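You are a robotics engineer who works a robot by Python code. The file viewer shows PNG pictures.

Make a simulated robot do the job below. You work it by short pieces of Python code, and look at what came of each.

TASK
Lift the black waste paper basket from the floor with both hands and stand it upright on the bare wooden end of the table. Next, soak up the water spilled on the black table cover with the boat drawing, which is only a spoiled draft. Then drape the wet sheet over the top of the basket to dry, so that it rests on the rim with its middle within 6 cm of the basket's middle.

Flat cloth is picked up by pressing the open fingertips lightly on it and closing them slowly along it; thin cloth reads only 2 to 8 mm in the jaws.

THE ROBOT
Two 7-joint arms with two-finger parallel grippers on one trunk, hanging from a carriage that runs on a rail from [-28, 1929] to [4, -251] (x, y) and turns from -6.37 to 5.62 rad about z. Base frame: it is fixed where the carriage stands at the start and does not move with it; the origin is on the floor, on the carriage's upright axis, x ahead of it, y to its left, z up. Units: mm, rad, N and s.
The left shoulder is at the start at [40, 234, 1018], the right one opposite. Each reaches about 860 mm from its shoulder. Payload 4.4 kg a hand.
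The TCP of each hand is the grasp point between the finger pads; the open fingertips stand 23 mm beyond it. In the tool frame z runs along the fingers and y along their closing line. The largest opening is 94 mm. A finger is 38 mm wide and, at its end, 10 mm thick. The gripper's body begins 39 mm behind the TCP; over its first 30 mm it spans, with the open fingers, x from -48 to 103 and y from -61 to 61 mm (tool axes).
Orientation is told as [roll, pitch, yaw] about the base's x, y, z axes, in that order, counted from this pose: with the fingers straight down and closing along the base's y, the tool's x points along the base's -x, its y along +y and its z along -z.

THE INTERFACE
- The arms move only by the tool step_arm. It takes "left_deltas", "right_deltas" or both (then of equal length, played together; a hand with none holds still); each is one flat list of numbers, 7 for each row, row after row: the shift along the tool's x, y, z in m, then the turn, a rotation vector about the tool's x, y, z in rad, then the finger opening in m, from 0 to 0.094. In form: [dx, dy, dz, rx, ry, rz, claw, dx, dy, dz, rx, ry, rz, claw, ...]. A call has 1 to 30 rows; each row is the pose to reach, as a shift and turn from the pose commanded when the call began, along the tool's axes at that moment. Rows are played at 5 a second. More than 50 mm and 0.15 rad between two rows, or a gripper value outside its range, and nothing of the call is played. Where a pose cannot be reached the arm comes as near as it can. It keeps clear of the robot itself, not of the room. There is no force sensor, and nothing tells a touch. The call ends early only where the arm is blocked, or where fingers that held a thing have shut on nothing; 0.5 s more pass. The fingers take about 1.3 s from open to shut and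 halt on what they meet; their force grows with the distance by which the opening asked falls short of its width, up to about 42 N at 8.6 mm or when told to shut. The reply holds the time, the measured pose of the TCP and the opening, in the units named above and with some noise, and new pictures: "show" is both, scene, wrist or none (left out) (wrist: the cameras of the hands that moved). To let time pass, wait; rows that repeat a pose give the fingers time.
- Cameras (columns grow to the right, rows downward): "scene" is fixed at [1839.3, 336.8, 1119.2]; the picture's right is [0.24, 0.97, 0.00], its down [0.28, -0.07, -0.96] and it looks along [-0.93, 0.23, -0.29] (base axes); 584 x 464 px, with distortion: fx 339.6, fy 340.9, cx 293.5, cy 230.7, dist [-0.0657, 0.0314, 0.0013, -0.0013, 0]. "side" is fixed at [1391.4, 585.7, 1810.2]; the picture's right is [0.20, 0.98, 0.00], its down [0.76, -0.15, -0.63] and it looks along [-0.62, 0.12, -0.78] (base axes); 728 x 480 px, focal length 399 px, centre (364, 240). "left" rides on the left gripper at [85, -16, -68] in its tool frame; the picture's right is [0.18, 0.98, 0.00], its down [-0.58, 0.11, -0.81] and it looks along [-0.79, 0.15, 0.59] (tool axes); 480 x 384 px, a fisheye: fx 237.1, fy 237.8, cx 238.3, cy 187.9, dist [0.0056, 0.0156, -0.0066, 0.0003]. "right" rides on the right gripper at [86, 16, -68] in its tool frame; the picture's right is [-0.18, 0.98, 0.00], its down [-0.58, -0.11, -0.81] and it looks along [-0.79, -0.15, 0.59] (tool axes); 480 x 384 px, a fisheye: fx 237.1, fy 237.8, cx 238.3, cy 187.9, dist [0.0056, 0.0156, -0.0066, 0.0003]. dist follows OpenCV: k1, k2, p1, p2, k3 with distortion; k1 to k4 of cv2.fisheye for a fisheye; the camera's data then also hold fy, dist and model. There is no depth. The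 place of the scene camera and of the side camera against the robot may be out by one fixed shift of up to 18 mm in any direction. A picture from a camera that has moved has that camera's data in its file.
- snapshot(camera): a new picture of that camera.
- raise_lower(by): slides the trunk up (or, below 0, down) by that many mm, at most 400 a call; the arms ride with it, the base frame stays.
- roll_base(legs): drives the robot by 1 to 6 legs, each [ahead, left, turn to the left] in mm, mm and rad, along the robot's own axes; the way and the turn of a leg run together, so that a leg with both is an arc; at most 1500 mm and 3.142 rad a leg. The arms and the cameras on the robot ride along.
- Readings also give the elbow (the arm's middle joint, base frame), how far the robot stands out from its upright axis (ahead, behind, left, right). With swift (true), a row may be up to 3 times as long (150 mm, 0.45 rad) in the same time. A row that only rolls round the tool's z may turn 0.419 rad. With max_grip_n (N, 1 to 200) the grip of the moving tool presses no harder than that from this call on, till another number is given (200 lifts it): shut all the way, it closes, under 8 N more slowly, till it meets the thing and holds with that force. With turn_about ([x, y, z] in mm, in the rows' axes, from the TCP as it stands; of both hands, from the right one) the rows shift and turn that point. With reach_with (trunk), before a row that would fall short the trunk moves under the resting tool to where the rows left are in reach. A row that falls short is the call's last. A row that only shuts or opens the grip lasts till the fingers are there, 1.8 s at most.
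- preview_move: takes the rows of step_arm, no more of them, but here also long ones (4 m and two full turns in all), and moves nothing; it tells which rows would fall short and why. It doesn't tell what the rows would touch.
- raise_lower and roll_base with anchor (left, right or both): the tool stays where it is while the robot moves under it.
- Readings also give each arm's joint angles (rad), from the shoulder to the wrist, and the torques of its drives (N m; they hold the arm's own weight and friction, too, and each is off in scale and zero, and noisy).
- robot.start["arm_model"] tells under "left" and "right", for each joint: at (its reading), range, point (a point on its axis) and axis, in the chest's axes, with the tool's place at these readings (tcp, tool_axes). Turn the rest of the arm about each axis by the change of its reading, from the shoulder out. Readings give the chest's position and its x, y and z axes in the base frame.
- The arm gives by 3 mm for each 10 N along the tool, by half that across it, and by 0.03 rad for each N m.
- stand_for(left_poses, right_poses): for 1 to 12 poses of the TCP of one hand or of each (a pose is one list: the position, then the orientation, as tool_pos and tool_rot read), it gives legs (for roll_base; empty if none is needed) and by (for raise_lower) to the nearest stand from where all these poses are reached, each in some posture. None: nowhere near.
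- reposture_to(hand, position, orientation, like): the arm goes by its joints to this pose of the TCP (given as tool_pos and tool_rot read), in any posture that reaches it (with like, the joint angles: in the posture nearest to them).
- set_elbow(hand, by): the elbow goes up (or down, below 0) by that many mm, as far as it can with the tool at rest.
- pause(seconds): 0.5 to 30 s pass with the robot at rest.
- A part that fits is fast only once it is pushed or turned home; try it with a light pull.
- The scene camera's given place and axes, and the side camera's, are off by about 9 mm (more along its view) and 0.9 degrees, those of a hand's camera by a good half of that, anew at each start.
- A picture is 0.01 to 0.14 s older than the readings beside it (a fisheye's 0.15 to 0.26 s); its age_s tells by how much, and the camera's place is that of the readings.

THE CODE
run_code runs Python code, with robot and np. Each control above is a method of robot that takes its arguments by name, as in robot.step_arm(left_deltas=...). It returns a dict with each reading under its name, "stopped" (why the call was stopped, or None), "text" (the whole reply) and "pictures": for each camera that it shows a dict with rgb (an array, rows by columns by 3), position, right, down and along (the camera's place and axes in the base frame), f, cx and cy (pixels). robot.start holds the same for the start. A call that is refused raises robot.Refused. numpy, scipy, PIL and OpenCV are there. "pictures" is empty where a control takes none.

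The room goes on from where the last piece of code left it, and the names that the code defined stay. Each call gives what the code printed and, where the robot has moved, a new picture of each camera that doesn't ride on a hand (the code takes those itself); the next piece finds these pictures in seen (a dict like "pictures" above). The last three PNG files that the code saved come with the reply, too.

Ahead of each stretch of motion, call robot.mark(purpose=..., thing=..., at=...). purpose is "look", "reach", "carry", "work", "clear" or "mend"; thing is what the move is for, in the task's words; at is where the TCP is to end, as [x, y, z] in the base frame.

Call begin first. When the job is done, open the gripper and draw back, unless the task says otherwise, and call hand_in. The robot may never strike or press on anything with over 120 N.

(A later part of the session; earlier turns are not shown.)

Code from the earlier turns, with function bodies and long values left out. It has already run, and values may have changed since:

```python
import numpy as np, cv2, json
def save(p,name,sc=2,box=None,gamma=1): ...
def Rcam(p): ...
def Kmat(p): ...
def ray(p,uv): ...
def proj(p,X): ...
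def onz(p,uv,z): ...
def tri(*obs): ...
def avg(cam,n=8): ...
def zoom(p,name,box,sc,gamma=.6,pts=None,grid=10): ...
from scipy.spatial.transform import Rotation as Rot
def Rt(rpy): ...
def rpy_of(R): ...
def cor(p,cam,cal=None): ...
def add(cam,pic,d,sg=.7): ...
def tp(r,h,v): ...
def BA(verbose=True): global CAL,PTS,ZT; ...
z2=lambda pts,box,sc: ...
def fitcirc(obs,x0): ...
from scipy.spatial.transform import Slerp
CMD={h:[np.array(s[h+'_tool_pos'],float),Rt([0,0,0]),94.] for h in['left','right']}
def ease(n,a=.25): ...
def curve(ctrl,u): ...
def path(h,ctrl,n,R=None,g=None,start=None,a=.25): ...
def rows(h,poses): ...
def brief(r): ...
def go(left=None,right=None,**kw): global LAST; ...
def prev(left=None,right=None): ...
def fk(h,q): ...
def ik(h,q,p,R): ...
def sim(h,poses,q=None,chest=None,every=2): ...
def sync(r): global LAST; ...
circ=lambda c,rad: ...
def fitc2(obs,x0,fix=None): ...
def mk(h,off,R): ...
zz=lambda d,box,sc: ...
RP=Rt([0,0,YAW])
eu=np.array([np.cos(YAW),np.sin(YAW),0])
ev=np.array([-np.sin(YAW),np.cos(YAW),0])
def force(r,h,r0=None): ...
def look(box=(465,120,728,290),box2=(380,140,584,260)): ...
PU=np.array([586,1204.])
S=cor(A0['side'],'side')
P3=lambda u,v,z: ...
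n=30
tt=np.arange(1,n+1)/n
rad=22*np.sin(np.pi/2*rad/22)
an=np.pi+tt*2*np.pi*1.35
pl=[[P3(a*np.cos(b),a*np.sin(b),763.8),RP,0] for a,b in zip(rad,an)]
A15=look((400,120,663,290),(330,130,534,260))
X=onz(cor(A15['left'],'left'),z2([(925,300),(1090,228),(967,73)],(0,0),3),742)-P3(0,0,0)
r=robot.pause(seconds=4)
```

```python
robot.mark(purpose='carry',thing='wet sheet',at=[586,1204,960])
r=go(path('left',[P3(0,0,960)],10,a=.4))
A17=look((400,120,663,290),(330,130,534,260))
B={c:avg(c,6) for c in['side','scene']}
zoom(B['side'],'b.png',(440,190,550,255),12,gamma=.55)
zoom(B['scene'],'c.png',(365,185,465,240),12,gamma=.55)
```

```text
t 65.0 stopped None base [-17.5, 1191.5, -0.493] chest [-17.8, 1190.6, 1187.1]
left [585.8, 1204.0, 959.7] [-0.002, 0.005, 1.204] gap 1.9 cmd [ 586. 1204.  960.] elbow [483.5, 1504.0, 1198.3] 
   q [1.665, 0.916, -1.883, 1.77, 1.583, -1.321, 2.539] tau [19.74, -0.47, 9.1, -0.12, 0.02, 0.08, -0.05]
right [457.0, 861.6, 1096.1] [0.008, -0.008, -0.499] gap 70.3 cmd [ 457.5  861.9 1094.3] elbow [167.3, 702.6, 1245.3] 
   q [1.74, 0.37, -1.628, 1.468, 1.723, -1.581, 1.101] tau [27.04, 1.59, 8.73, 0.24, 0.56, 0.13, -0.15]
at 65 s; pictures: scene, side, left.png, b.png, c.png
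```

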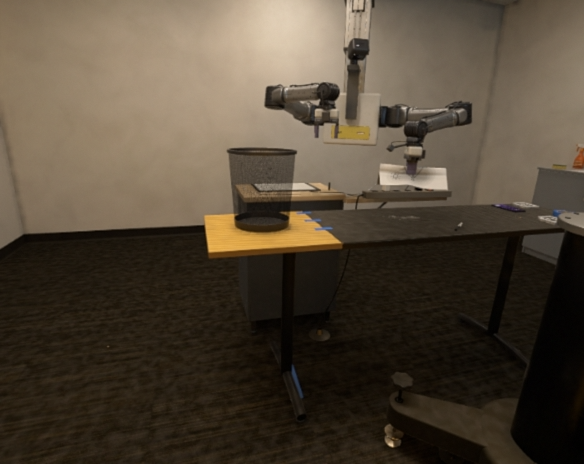

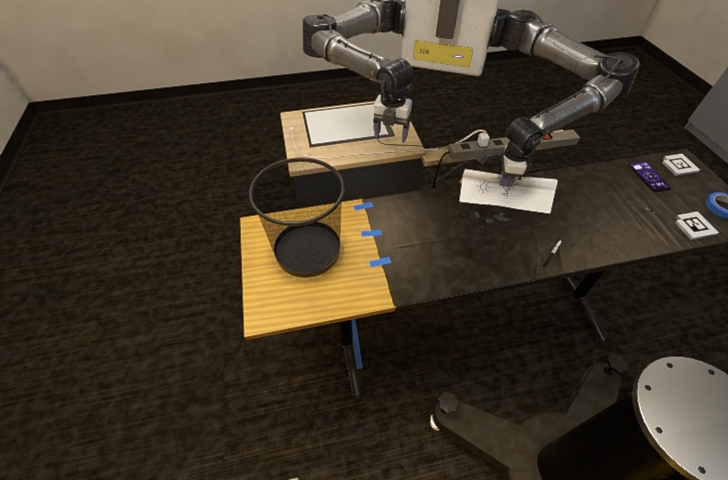

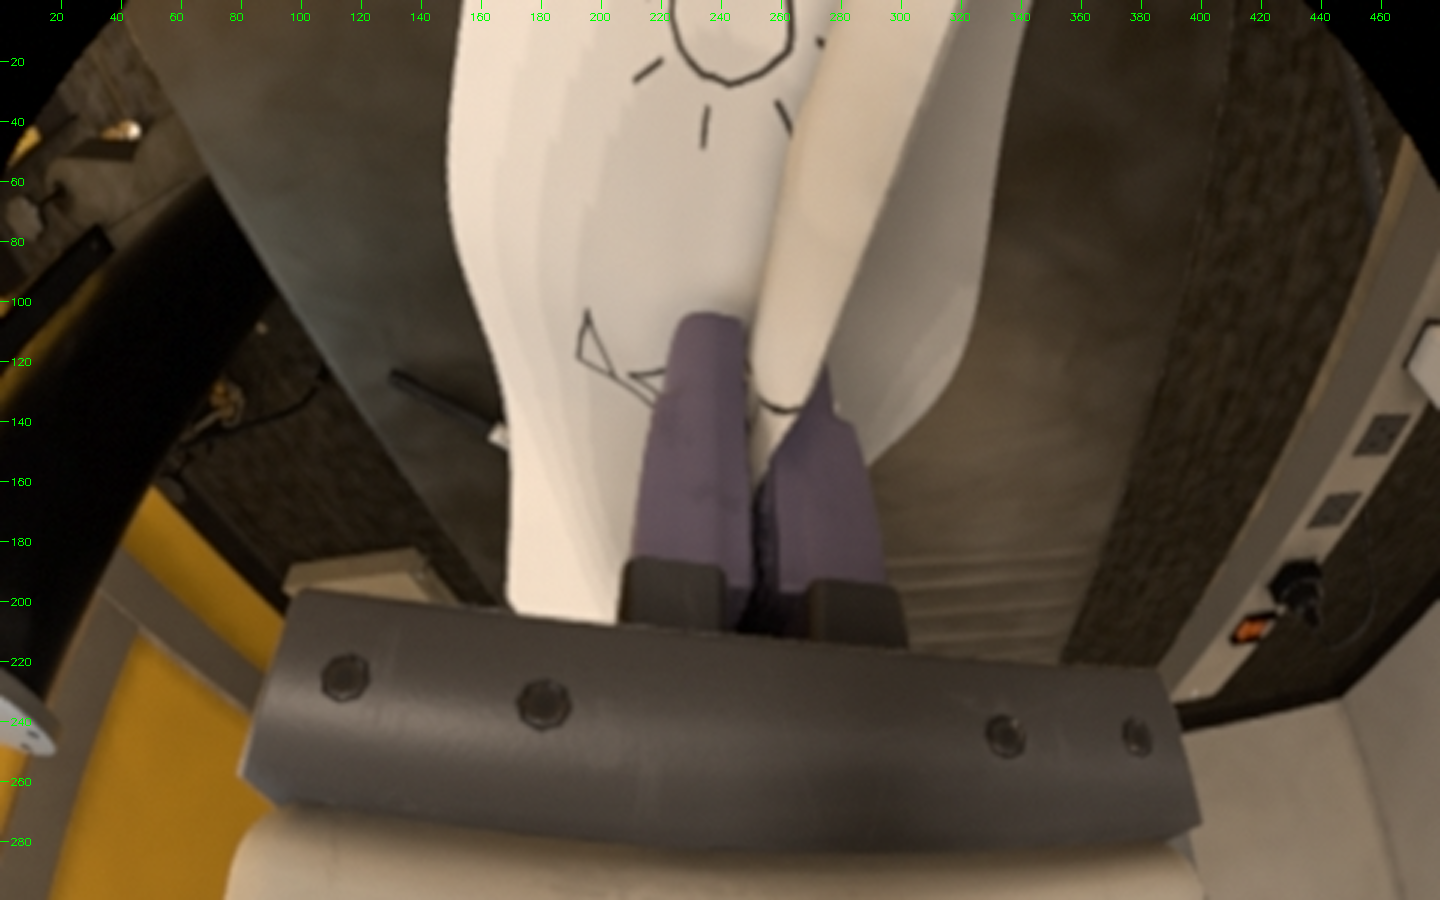

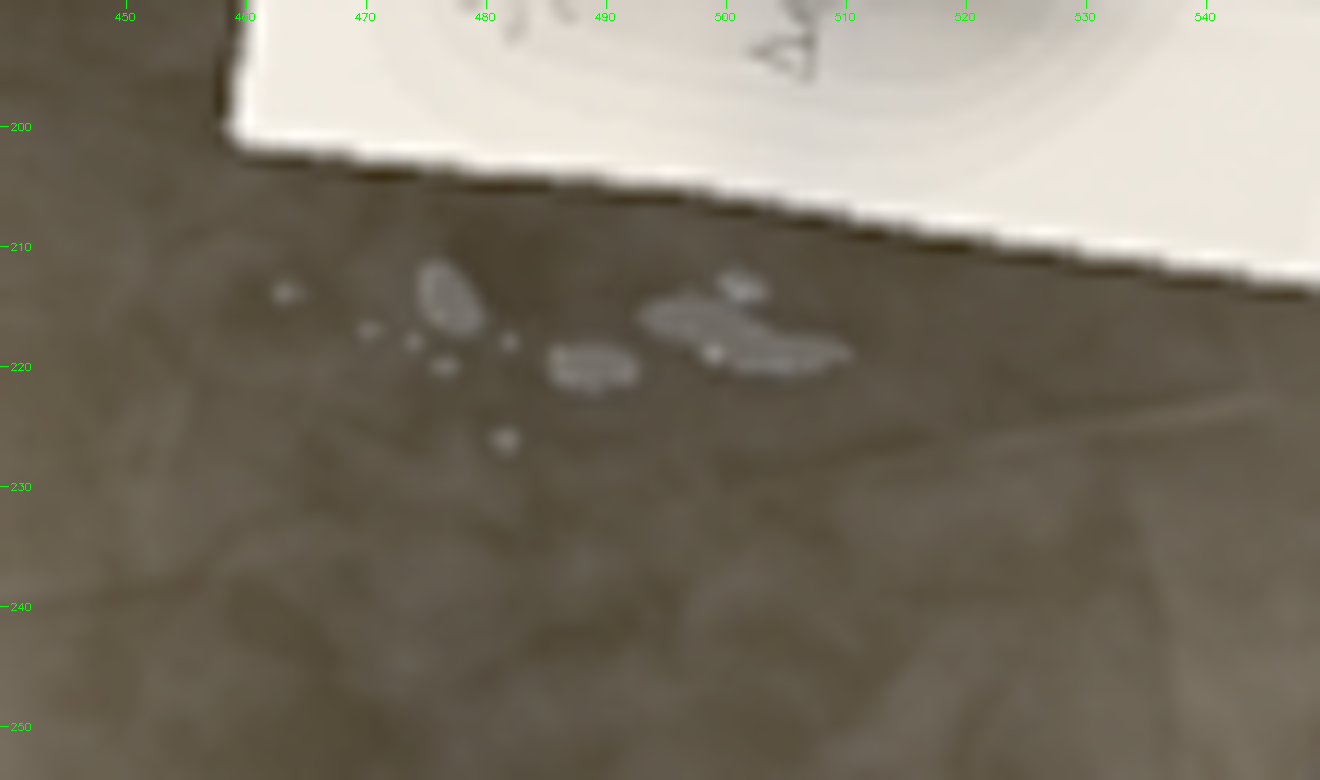

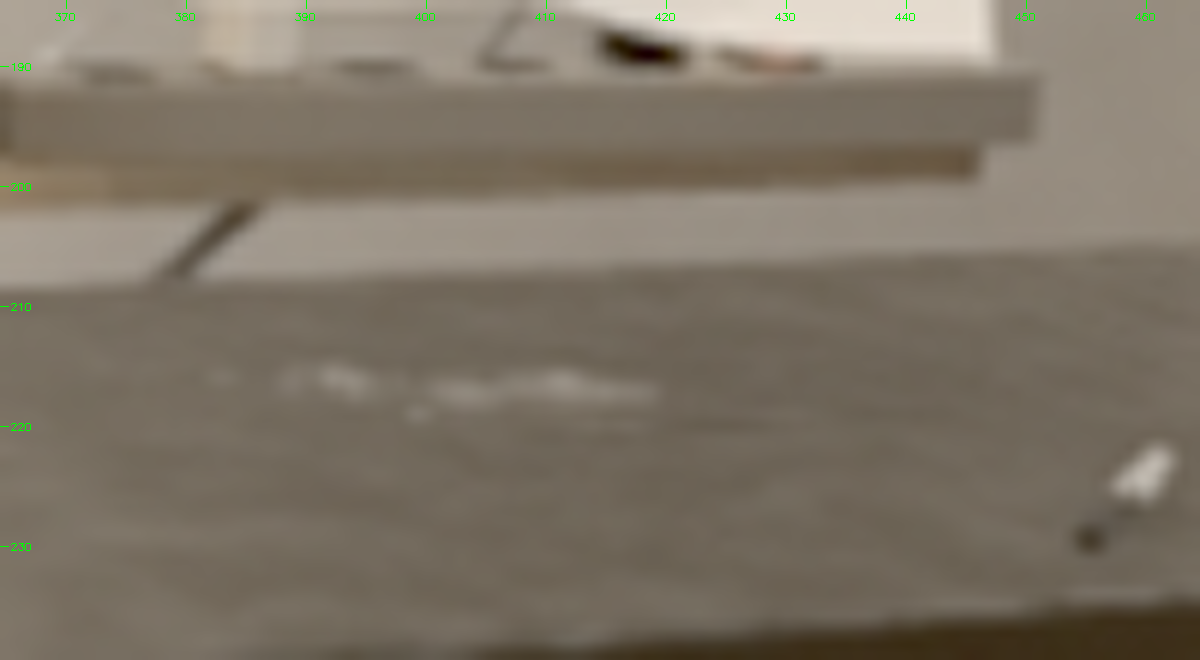

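```python
sm=z2([(285,292),(370,330),(413,343),(445,366),(510,342),(505,440),(432,268),(470,330),(552,365),(636,368),(645,318),(715,354),(760,330),(850,354),(742,287)],(440,190),12)
X=onz(S,sm,741)-P3(0,0,0);print(np.c_[X@eu,X@ev].T)
r=robot.pause(seconds=10);LAST=r
A18=look((440,140,580,240),(330,130,534,260))
B={c:avg(c,6) for c in['side','scene']}
zoom(B['side'],'c.png',(440,190,550,255),12,gamma=.55)
```

```text
[[-90.3 -65.3 -52.8 -43.6 -24.5 -26.7 -47.  -36.1 -12.5  11.8  15.1  35.   48.6  74.2  44.1]
 [ 33.6  22.4  19.3  11.6  24.3 -14.5  50.6  27.2  17.2  20.   40.5  29.4  41.2  35.9  57.9]]
at 75 s; pictures: scene, side, left.png, b.png, c.png
```

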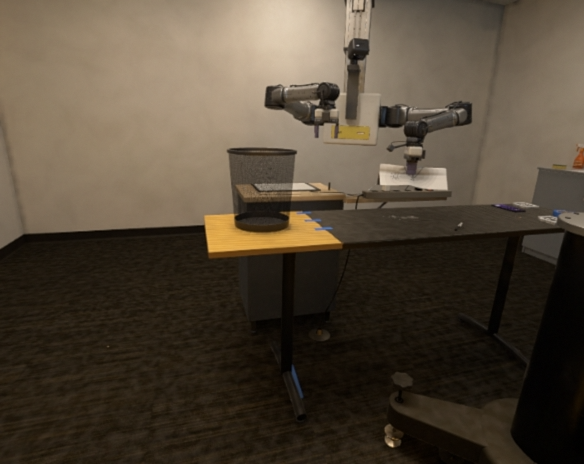

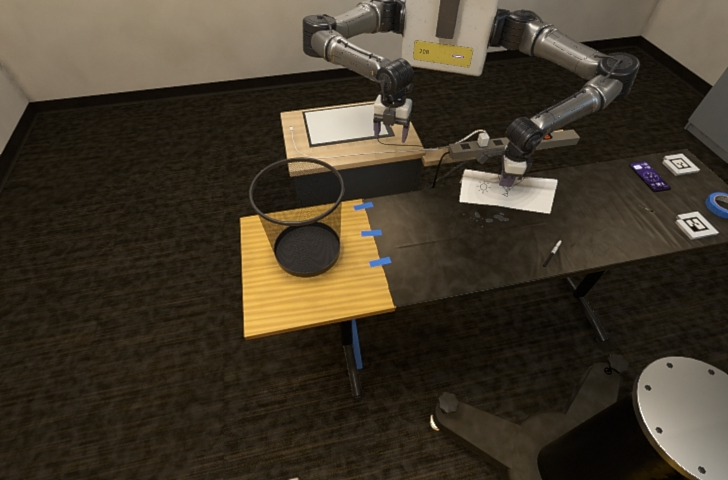

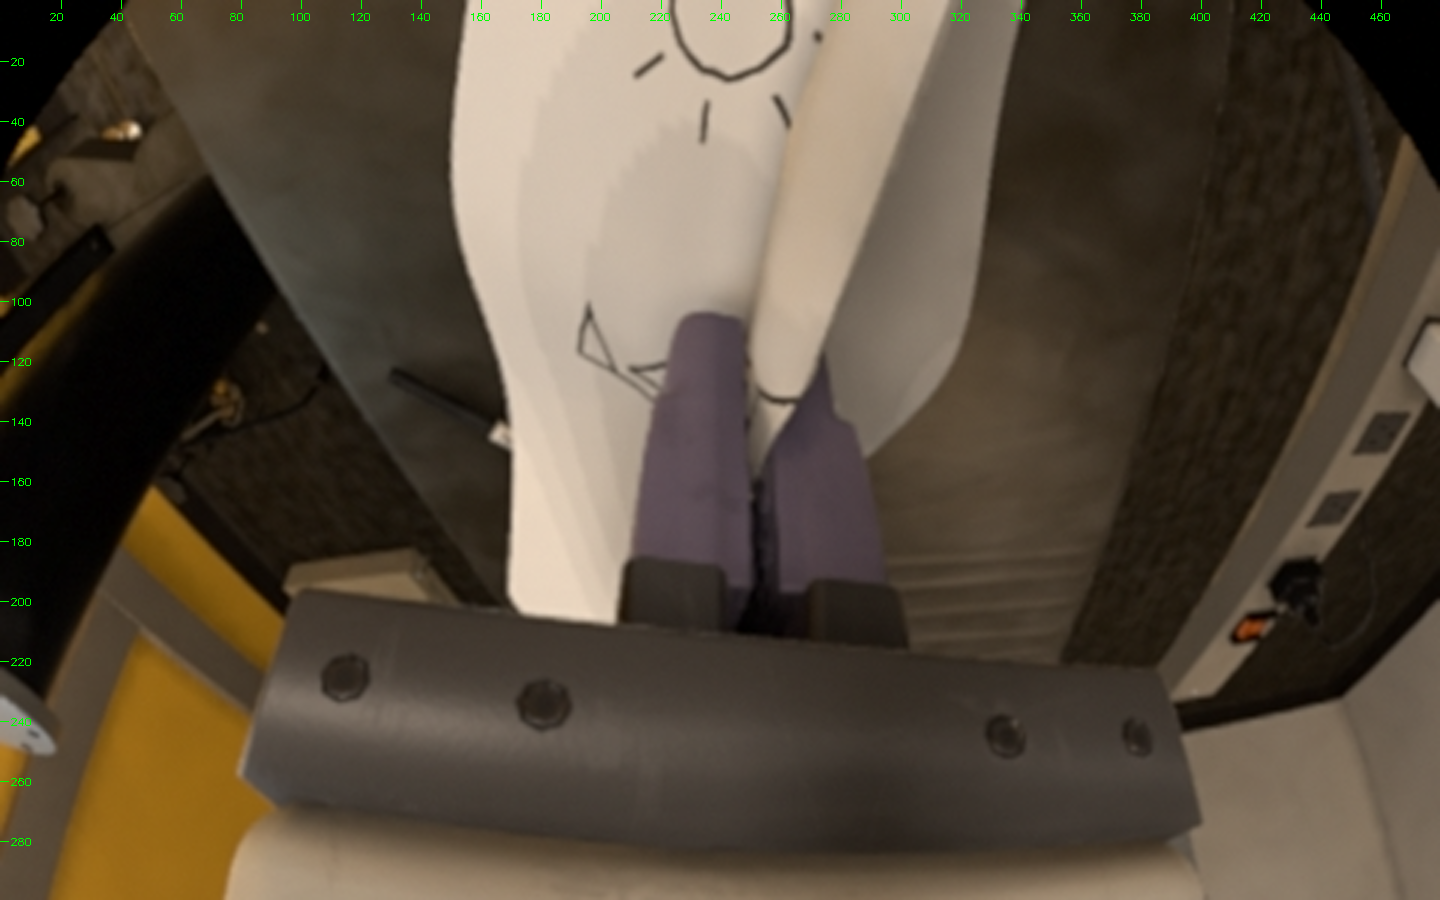

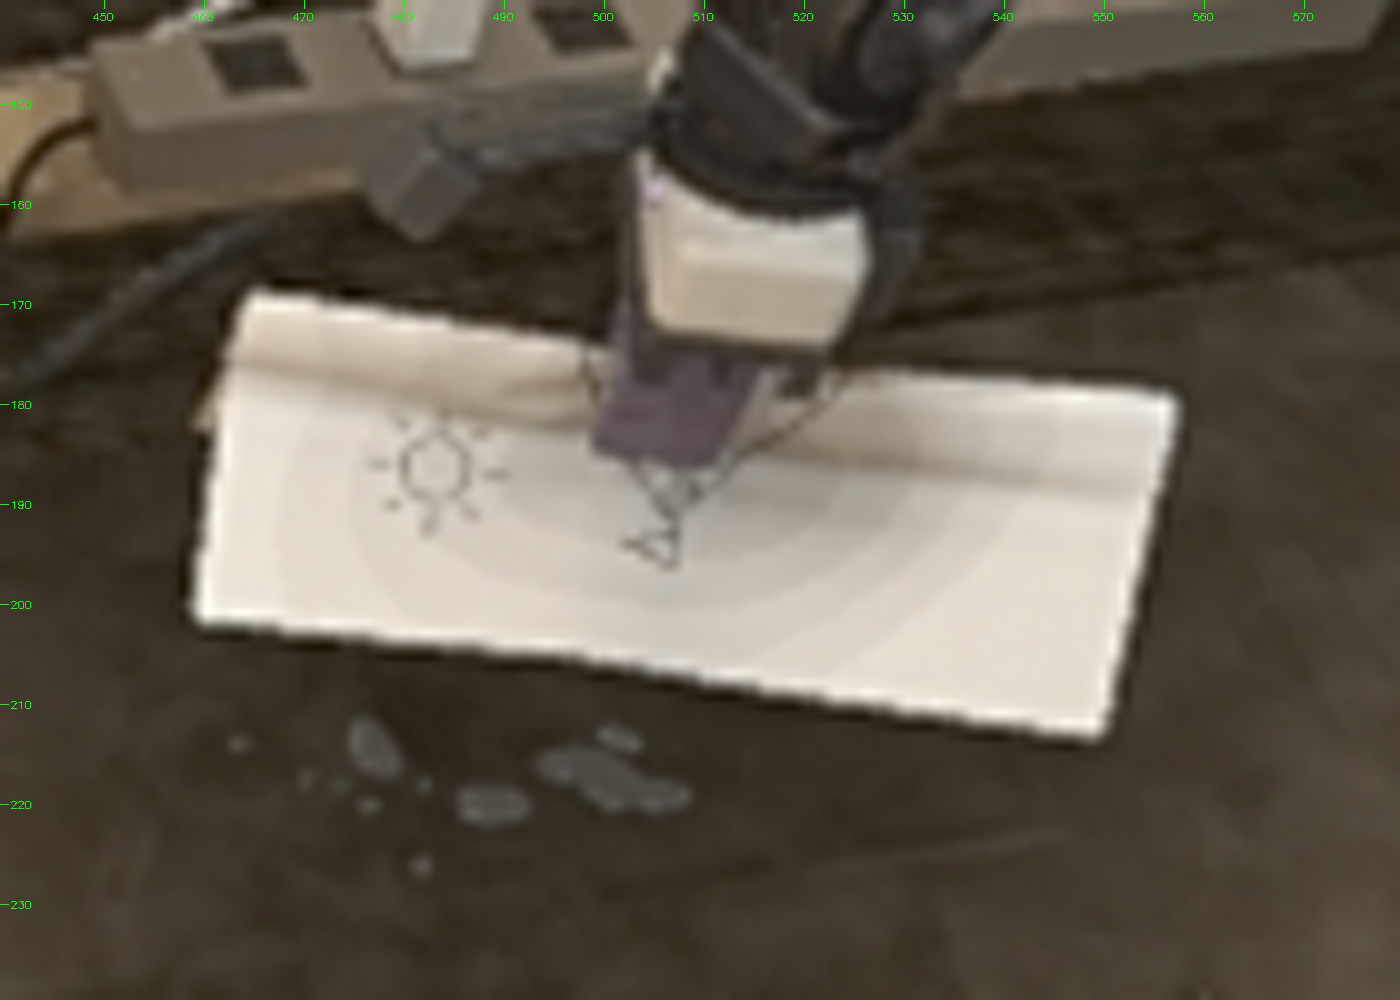

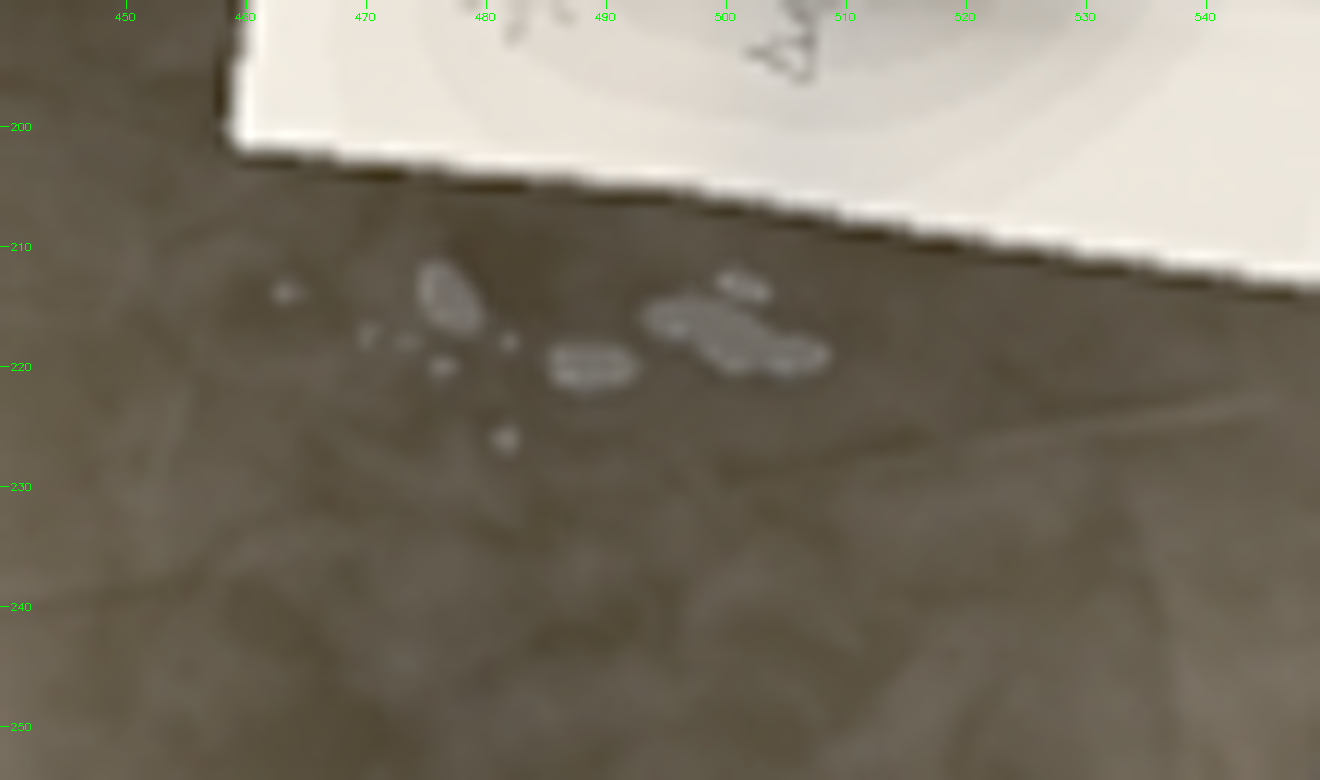

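```python
print(onz(S,sm,741)[:,:2].T)
robot.mark(purpose='work',thing='water spilled on the black table cover',at=[523,1168,771])
hd=LAST['robot x, y, heading'][2];dx,dy=7.0,-480
r=robot.roll_base(legs=[[float(dx*np.cos(hd)+dy*np.sin(hd)),float(-dx*np.sin(hd)+dy*np.cos(hd)),0]],anchor='left');sync(r)
A19=look((440,140,580,240),(330,130,534,260))
```

```text
[[ 522.2  541.7  549.1  559.5  554.5  590.   521.9  547.6  565.5  571.6  553.6  571.1  564.9  579.2  547.8]
 [1131.8 1151.  1161.6 1167.5 1189.8 1173.9 1178.3 1180.  1198.5 1222.2 1232.7 1247.2 1264.1 1286.2 1265.9]]
t 85.2 stopped None base [-8.8, 708.1, -0.499] chest [-10.8, 712.4, 1186.9]
left [588.3, 1202.2, 960.4] [0.002, -0.002, 1.198] gap 1.9 cmd [ 588.3 1202.2  960.4] elbow [263.5, 1246.8, 1169.4] 
   q [1.712, 1.796, -1.857, 1.538, 1.543, -1.421, 1.445] tau [4.03, -3.2, 9.06, 0.37, -0.01, 0.06, -0.04]
right [462.8, 381.0, 1095.4] [0.007, -0.008, -0.504] gap 70.3 cmd [ 462.8  381.  1095.4] elbow [174.7, 223.8, 1244.1] 
   q [1.74, 0.37, -1.63, 1.468, 1.723, -1.58, 1.101] tau [27.47, 1.01, 9.04, -0.1, 0.51, 0.16, -0.08]
at 85 s; pictures: scene, side, left.png, b.png, c.png
```

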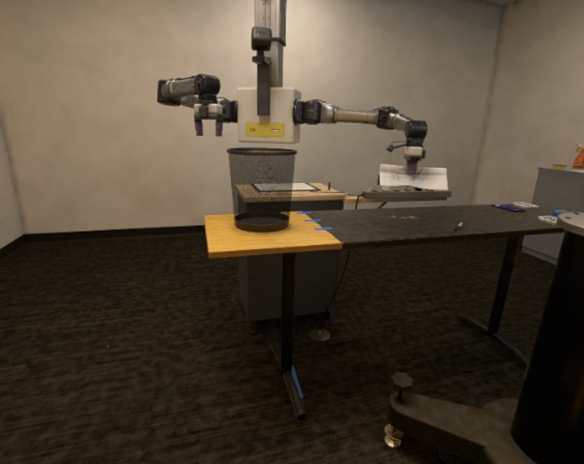

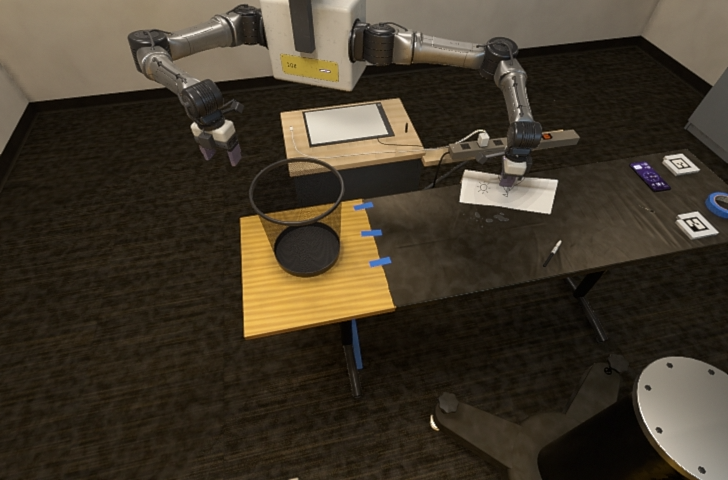

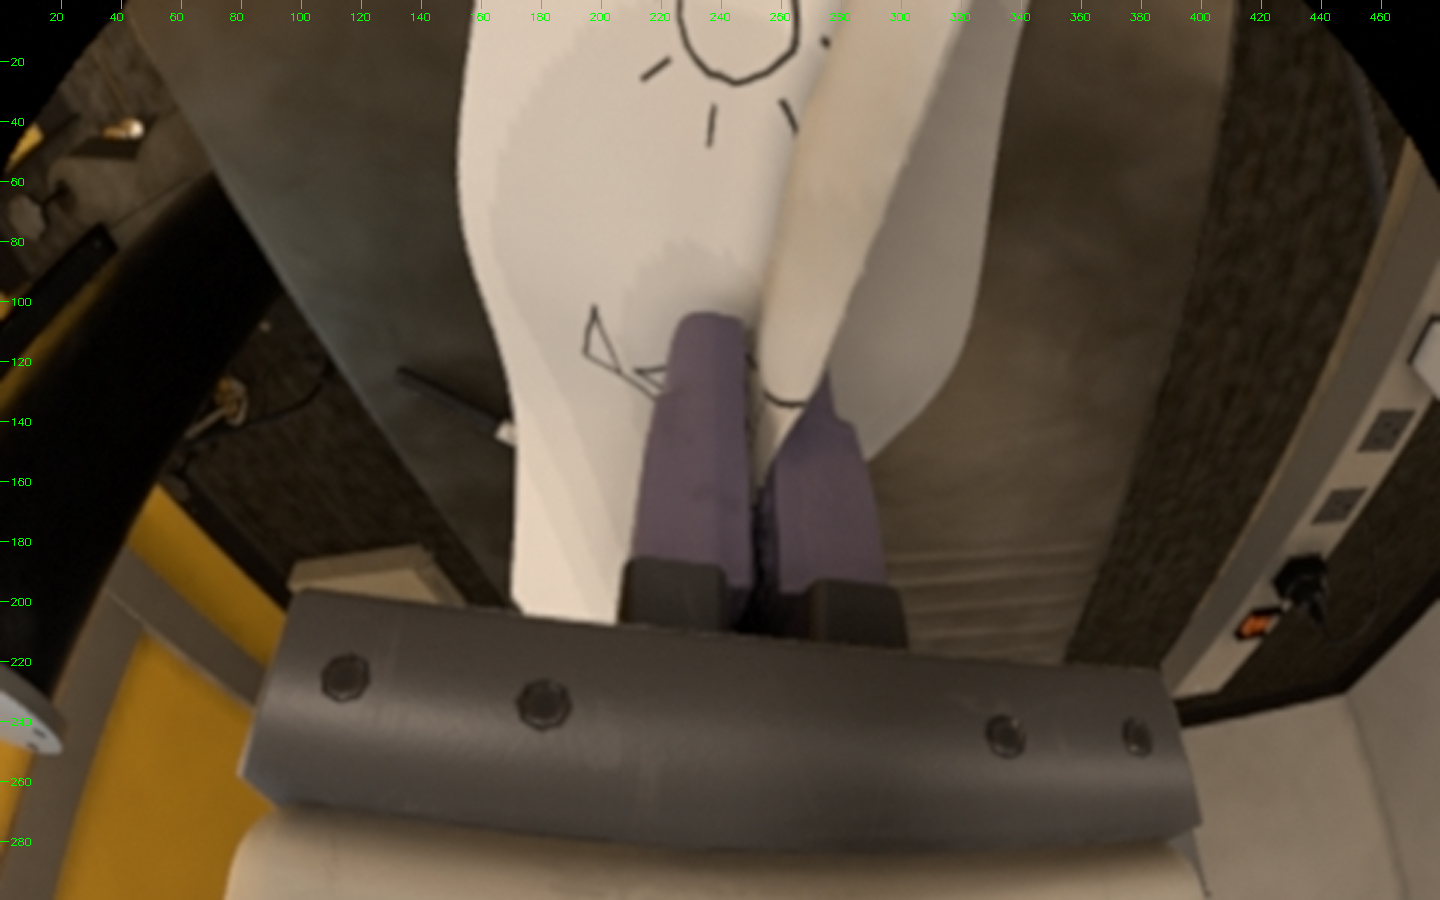

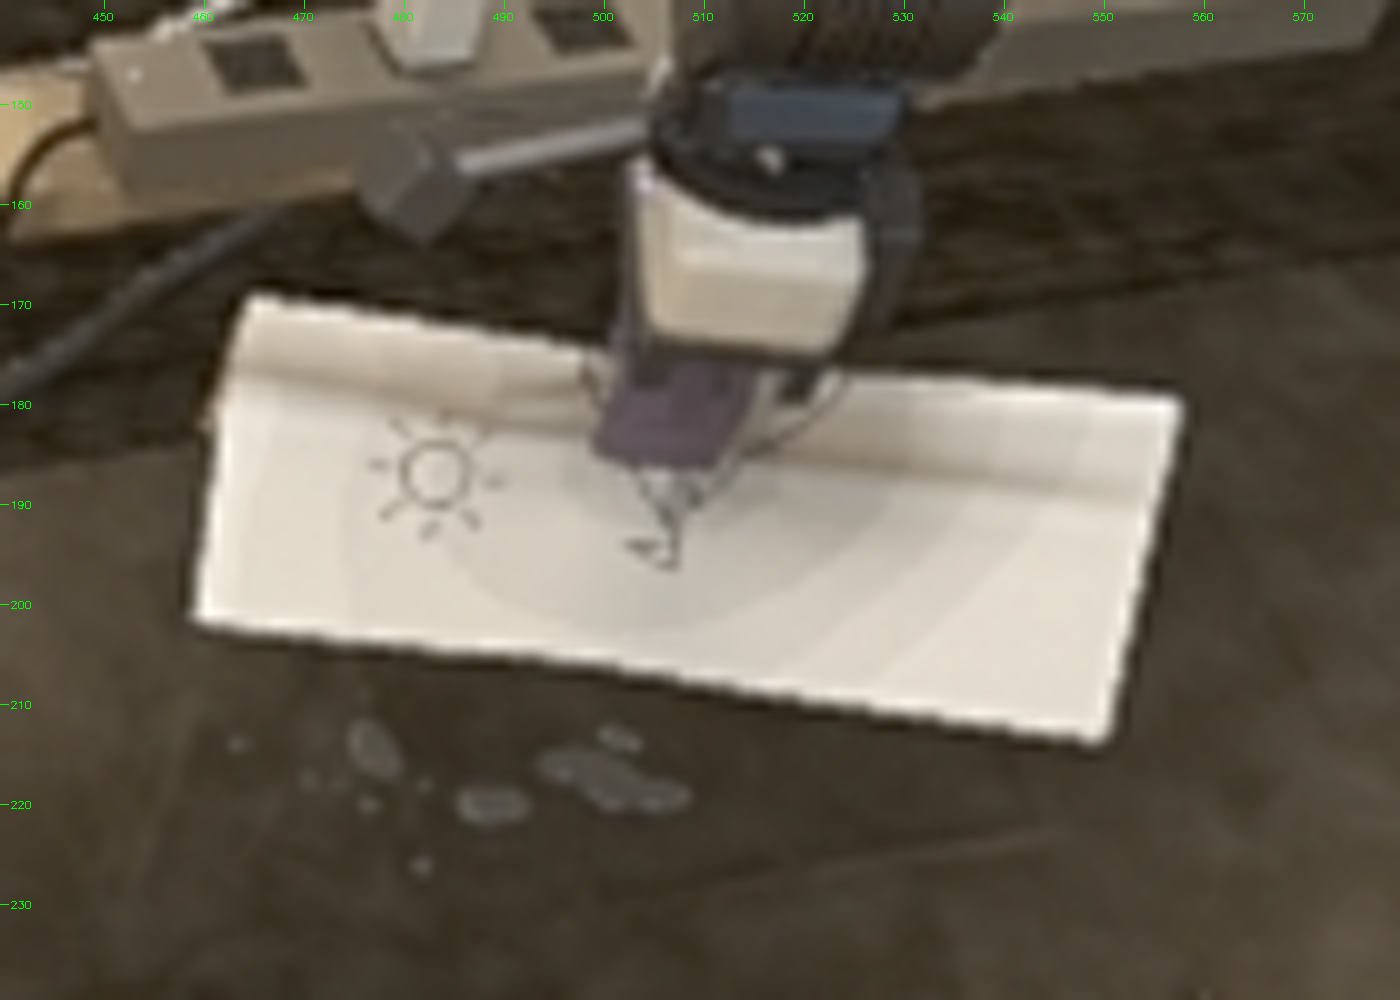

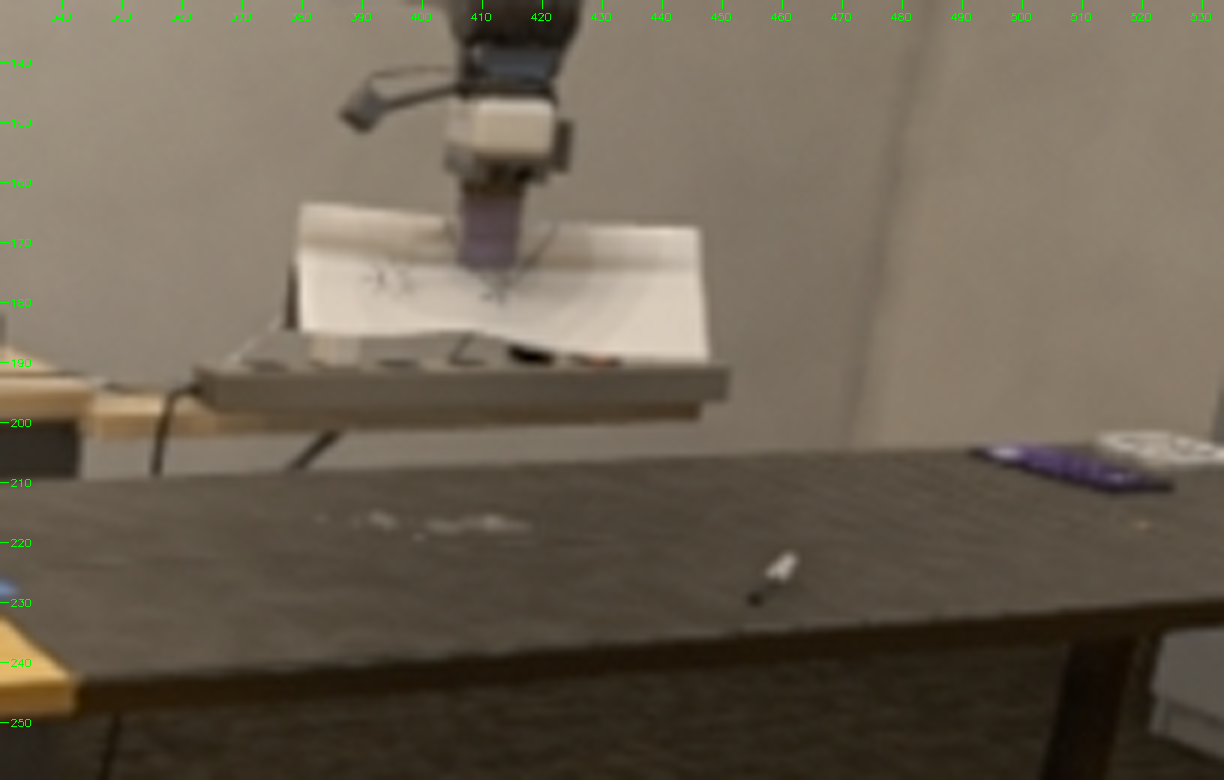

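```python
X=onz(S,[(534,247.3),(533,229),(450.3,236)],742)-P3(0,0,0);print(np.c_[X@eu,X@ev])
RW=Rt([0,.03,1.45])
pl=path('left',[[530,1205,880],[515,1198,812],[510,1163,768.5]],14,R=RW,a=.3)
for i,p in enumerate(pl):
    p[1]=Slerp([0,1],Rot.from_matrix([CMD['left'][1],RW]))(min(1,ease(14,.3)[i]/.65)).as_matrix()
p2=path('left',[[510,1100,768.5],[497,1060,768.5],[484,992,768.5]],30,start=pl[-1],a=.1)
x=prev(pl+p2[2::3])
if 'every row' in x['text']:
    r=go(pl)
    A20=look((400,160,580,270),(330,150,490,250))
```

```text
[[ 143.9  -80.9]
 [ 148.3    0.6]
 [-133.2  -77.5]]
every row is in reach
t 88.2 stopped None base [-8.8, 708.1, -0.499] chest [-10.4, 712.1, 1187.0]
left [509.5, 1164.0, 769.2] [-0.003, 0.033, 1.449] gap 1.9 cmd [ 510.  1163.   768.5] elbow [300.6, 1235.7, 1173.1] 
   q [1.353, 1.674, -2.19, 1.627, 1.587, -0.721, 1.874] tau [3.86, 4.32, 6.17, 0.59, 0.07, -0.05, -0.05]
right [463.2, 380.8, 1095.6] [0.007, -0.008, -0.502] gap 70.3 cmd [ 462.8  381.  1095.4] elbow [174.7, 223.8, 1244.1] 
   q [1.74, 0.37, -1.63, 1.468, 1.723, -1.58, 1.101] tau [26.94, 1.07, 8.92, -0.05, 0.55, 0.13, -0.1]
at 88 s; pictures: scene, side, left.png, b.png, c.png
```

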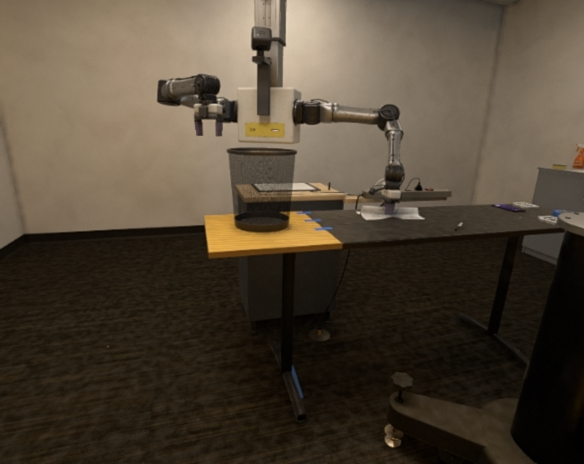

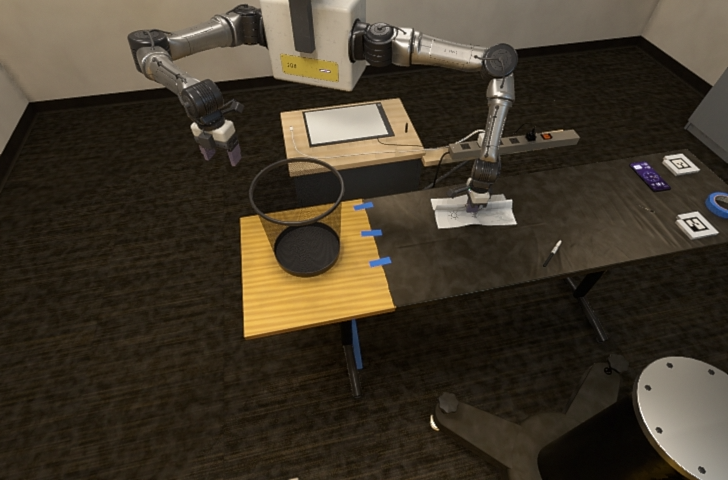

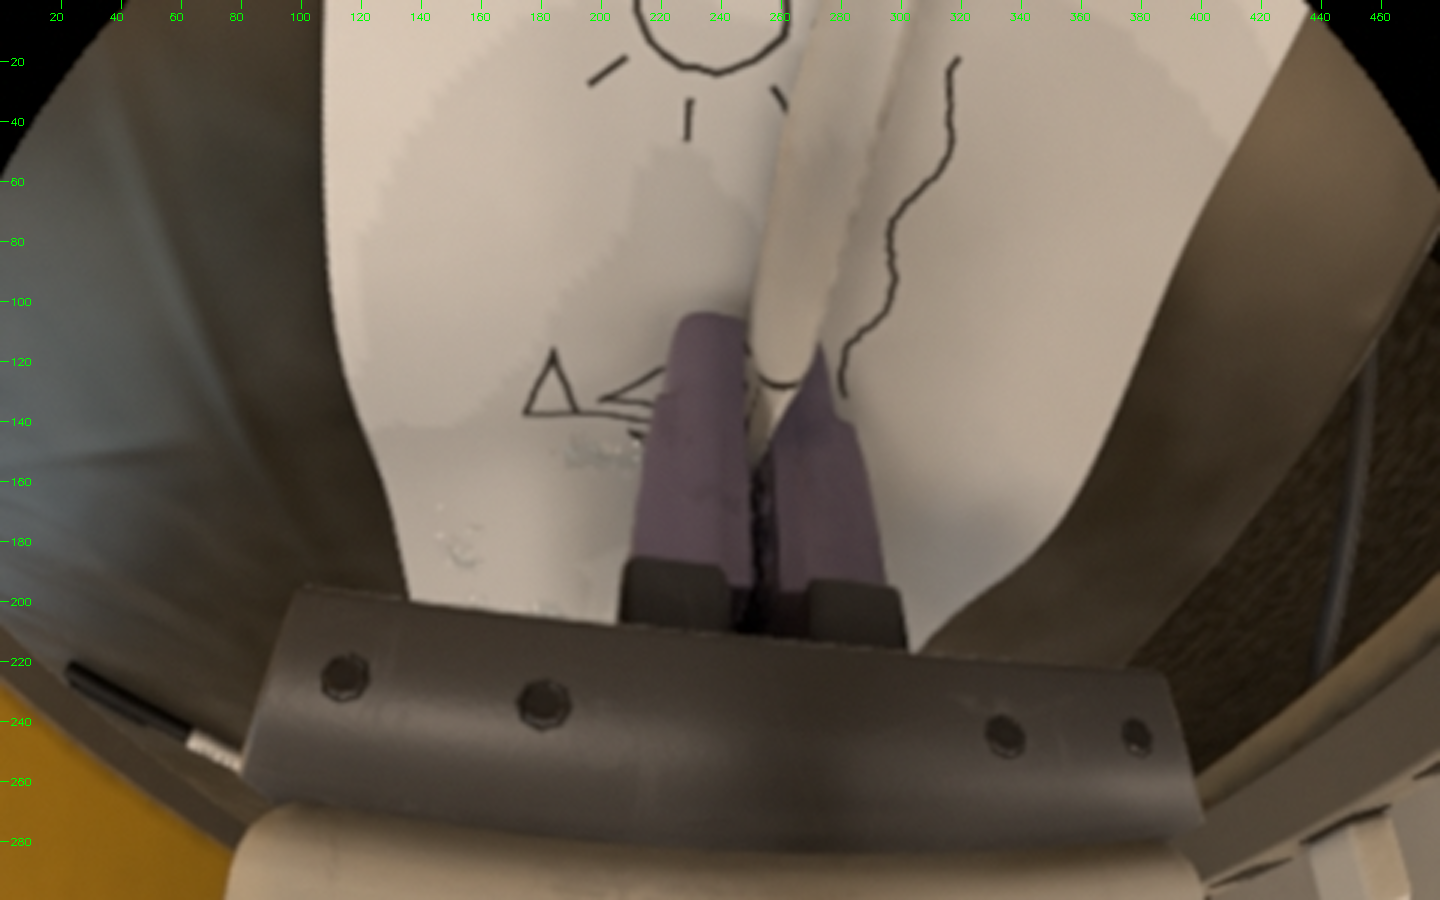

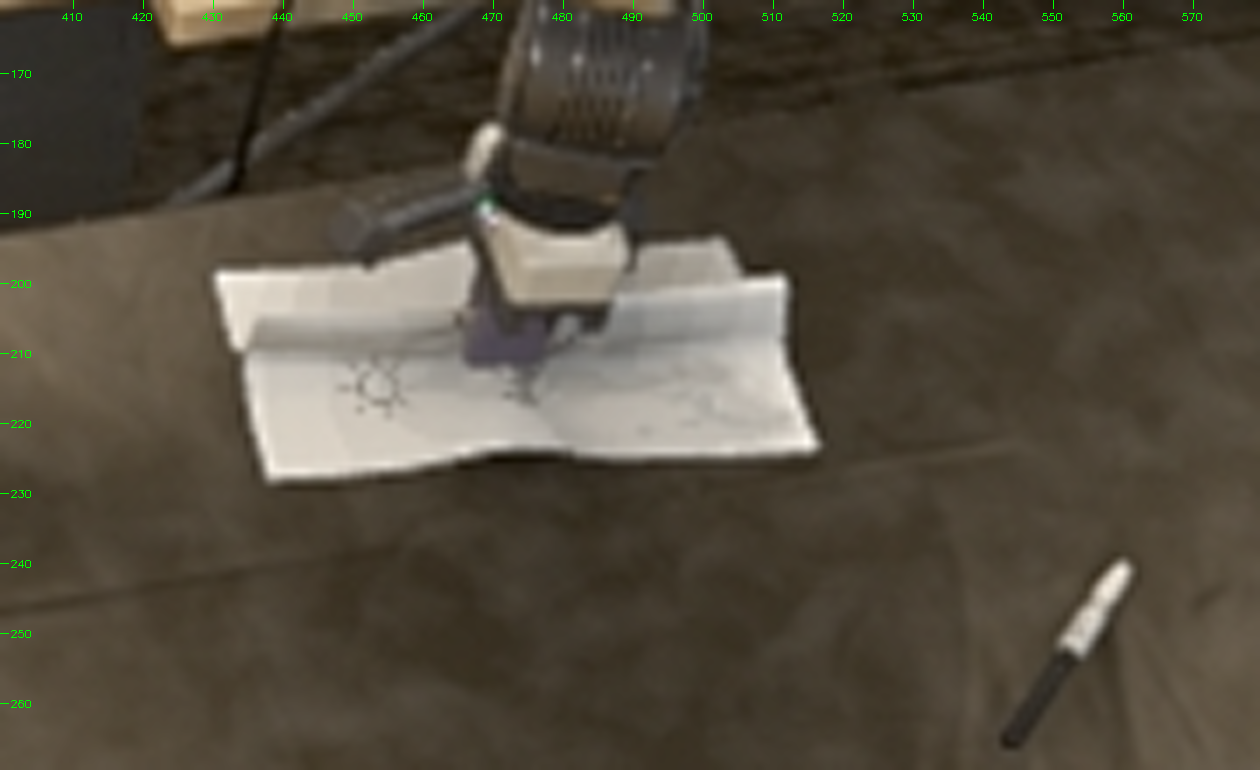

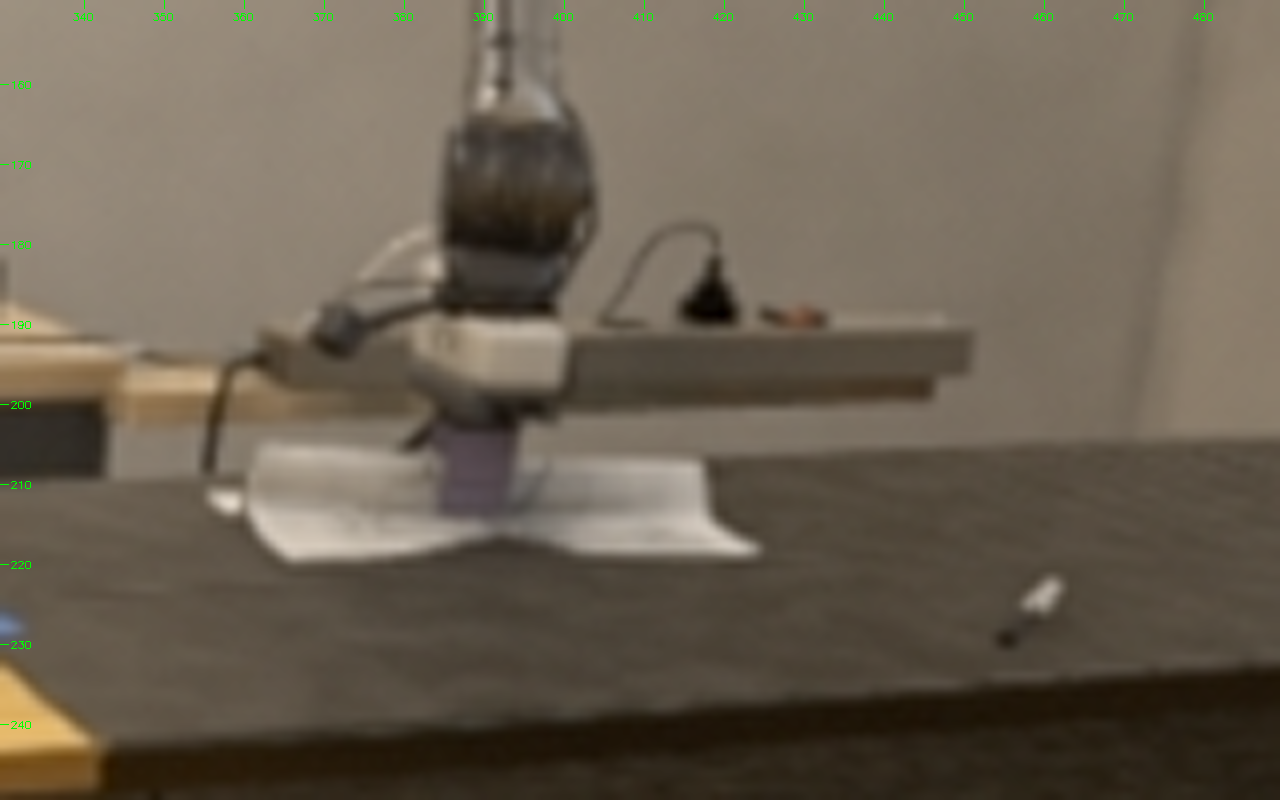

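```python
r=robot.pause(seconds=6);LAST=r
A21=look((400,160,580,270),(330,150,490,250))
def stretch(p,name,box,sc,lo,hi):
    q=dict(p);q['rgb']=np.clip((np.asarray(p['rgb'],float)-lo)/(hi-lo),0,1)*255;zoom(q,name,box,sc,gamma=1)
stretch(A20['side'],'b.png',(425,188,525,235),13,130,230);stretch(A21['side'],'c.png',(425,188,525,235),13,130,230)
```

```text
at 94 s; pictures: scene, side, left.png, b.png, c.png
```

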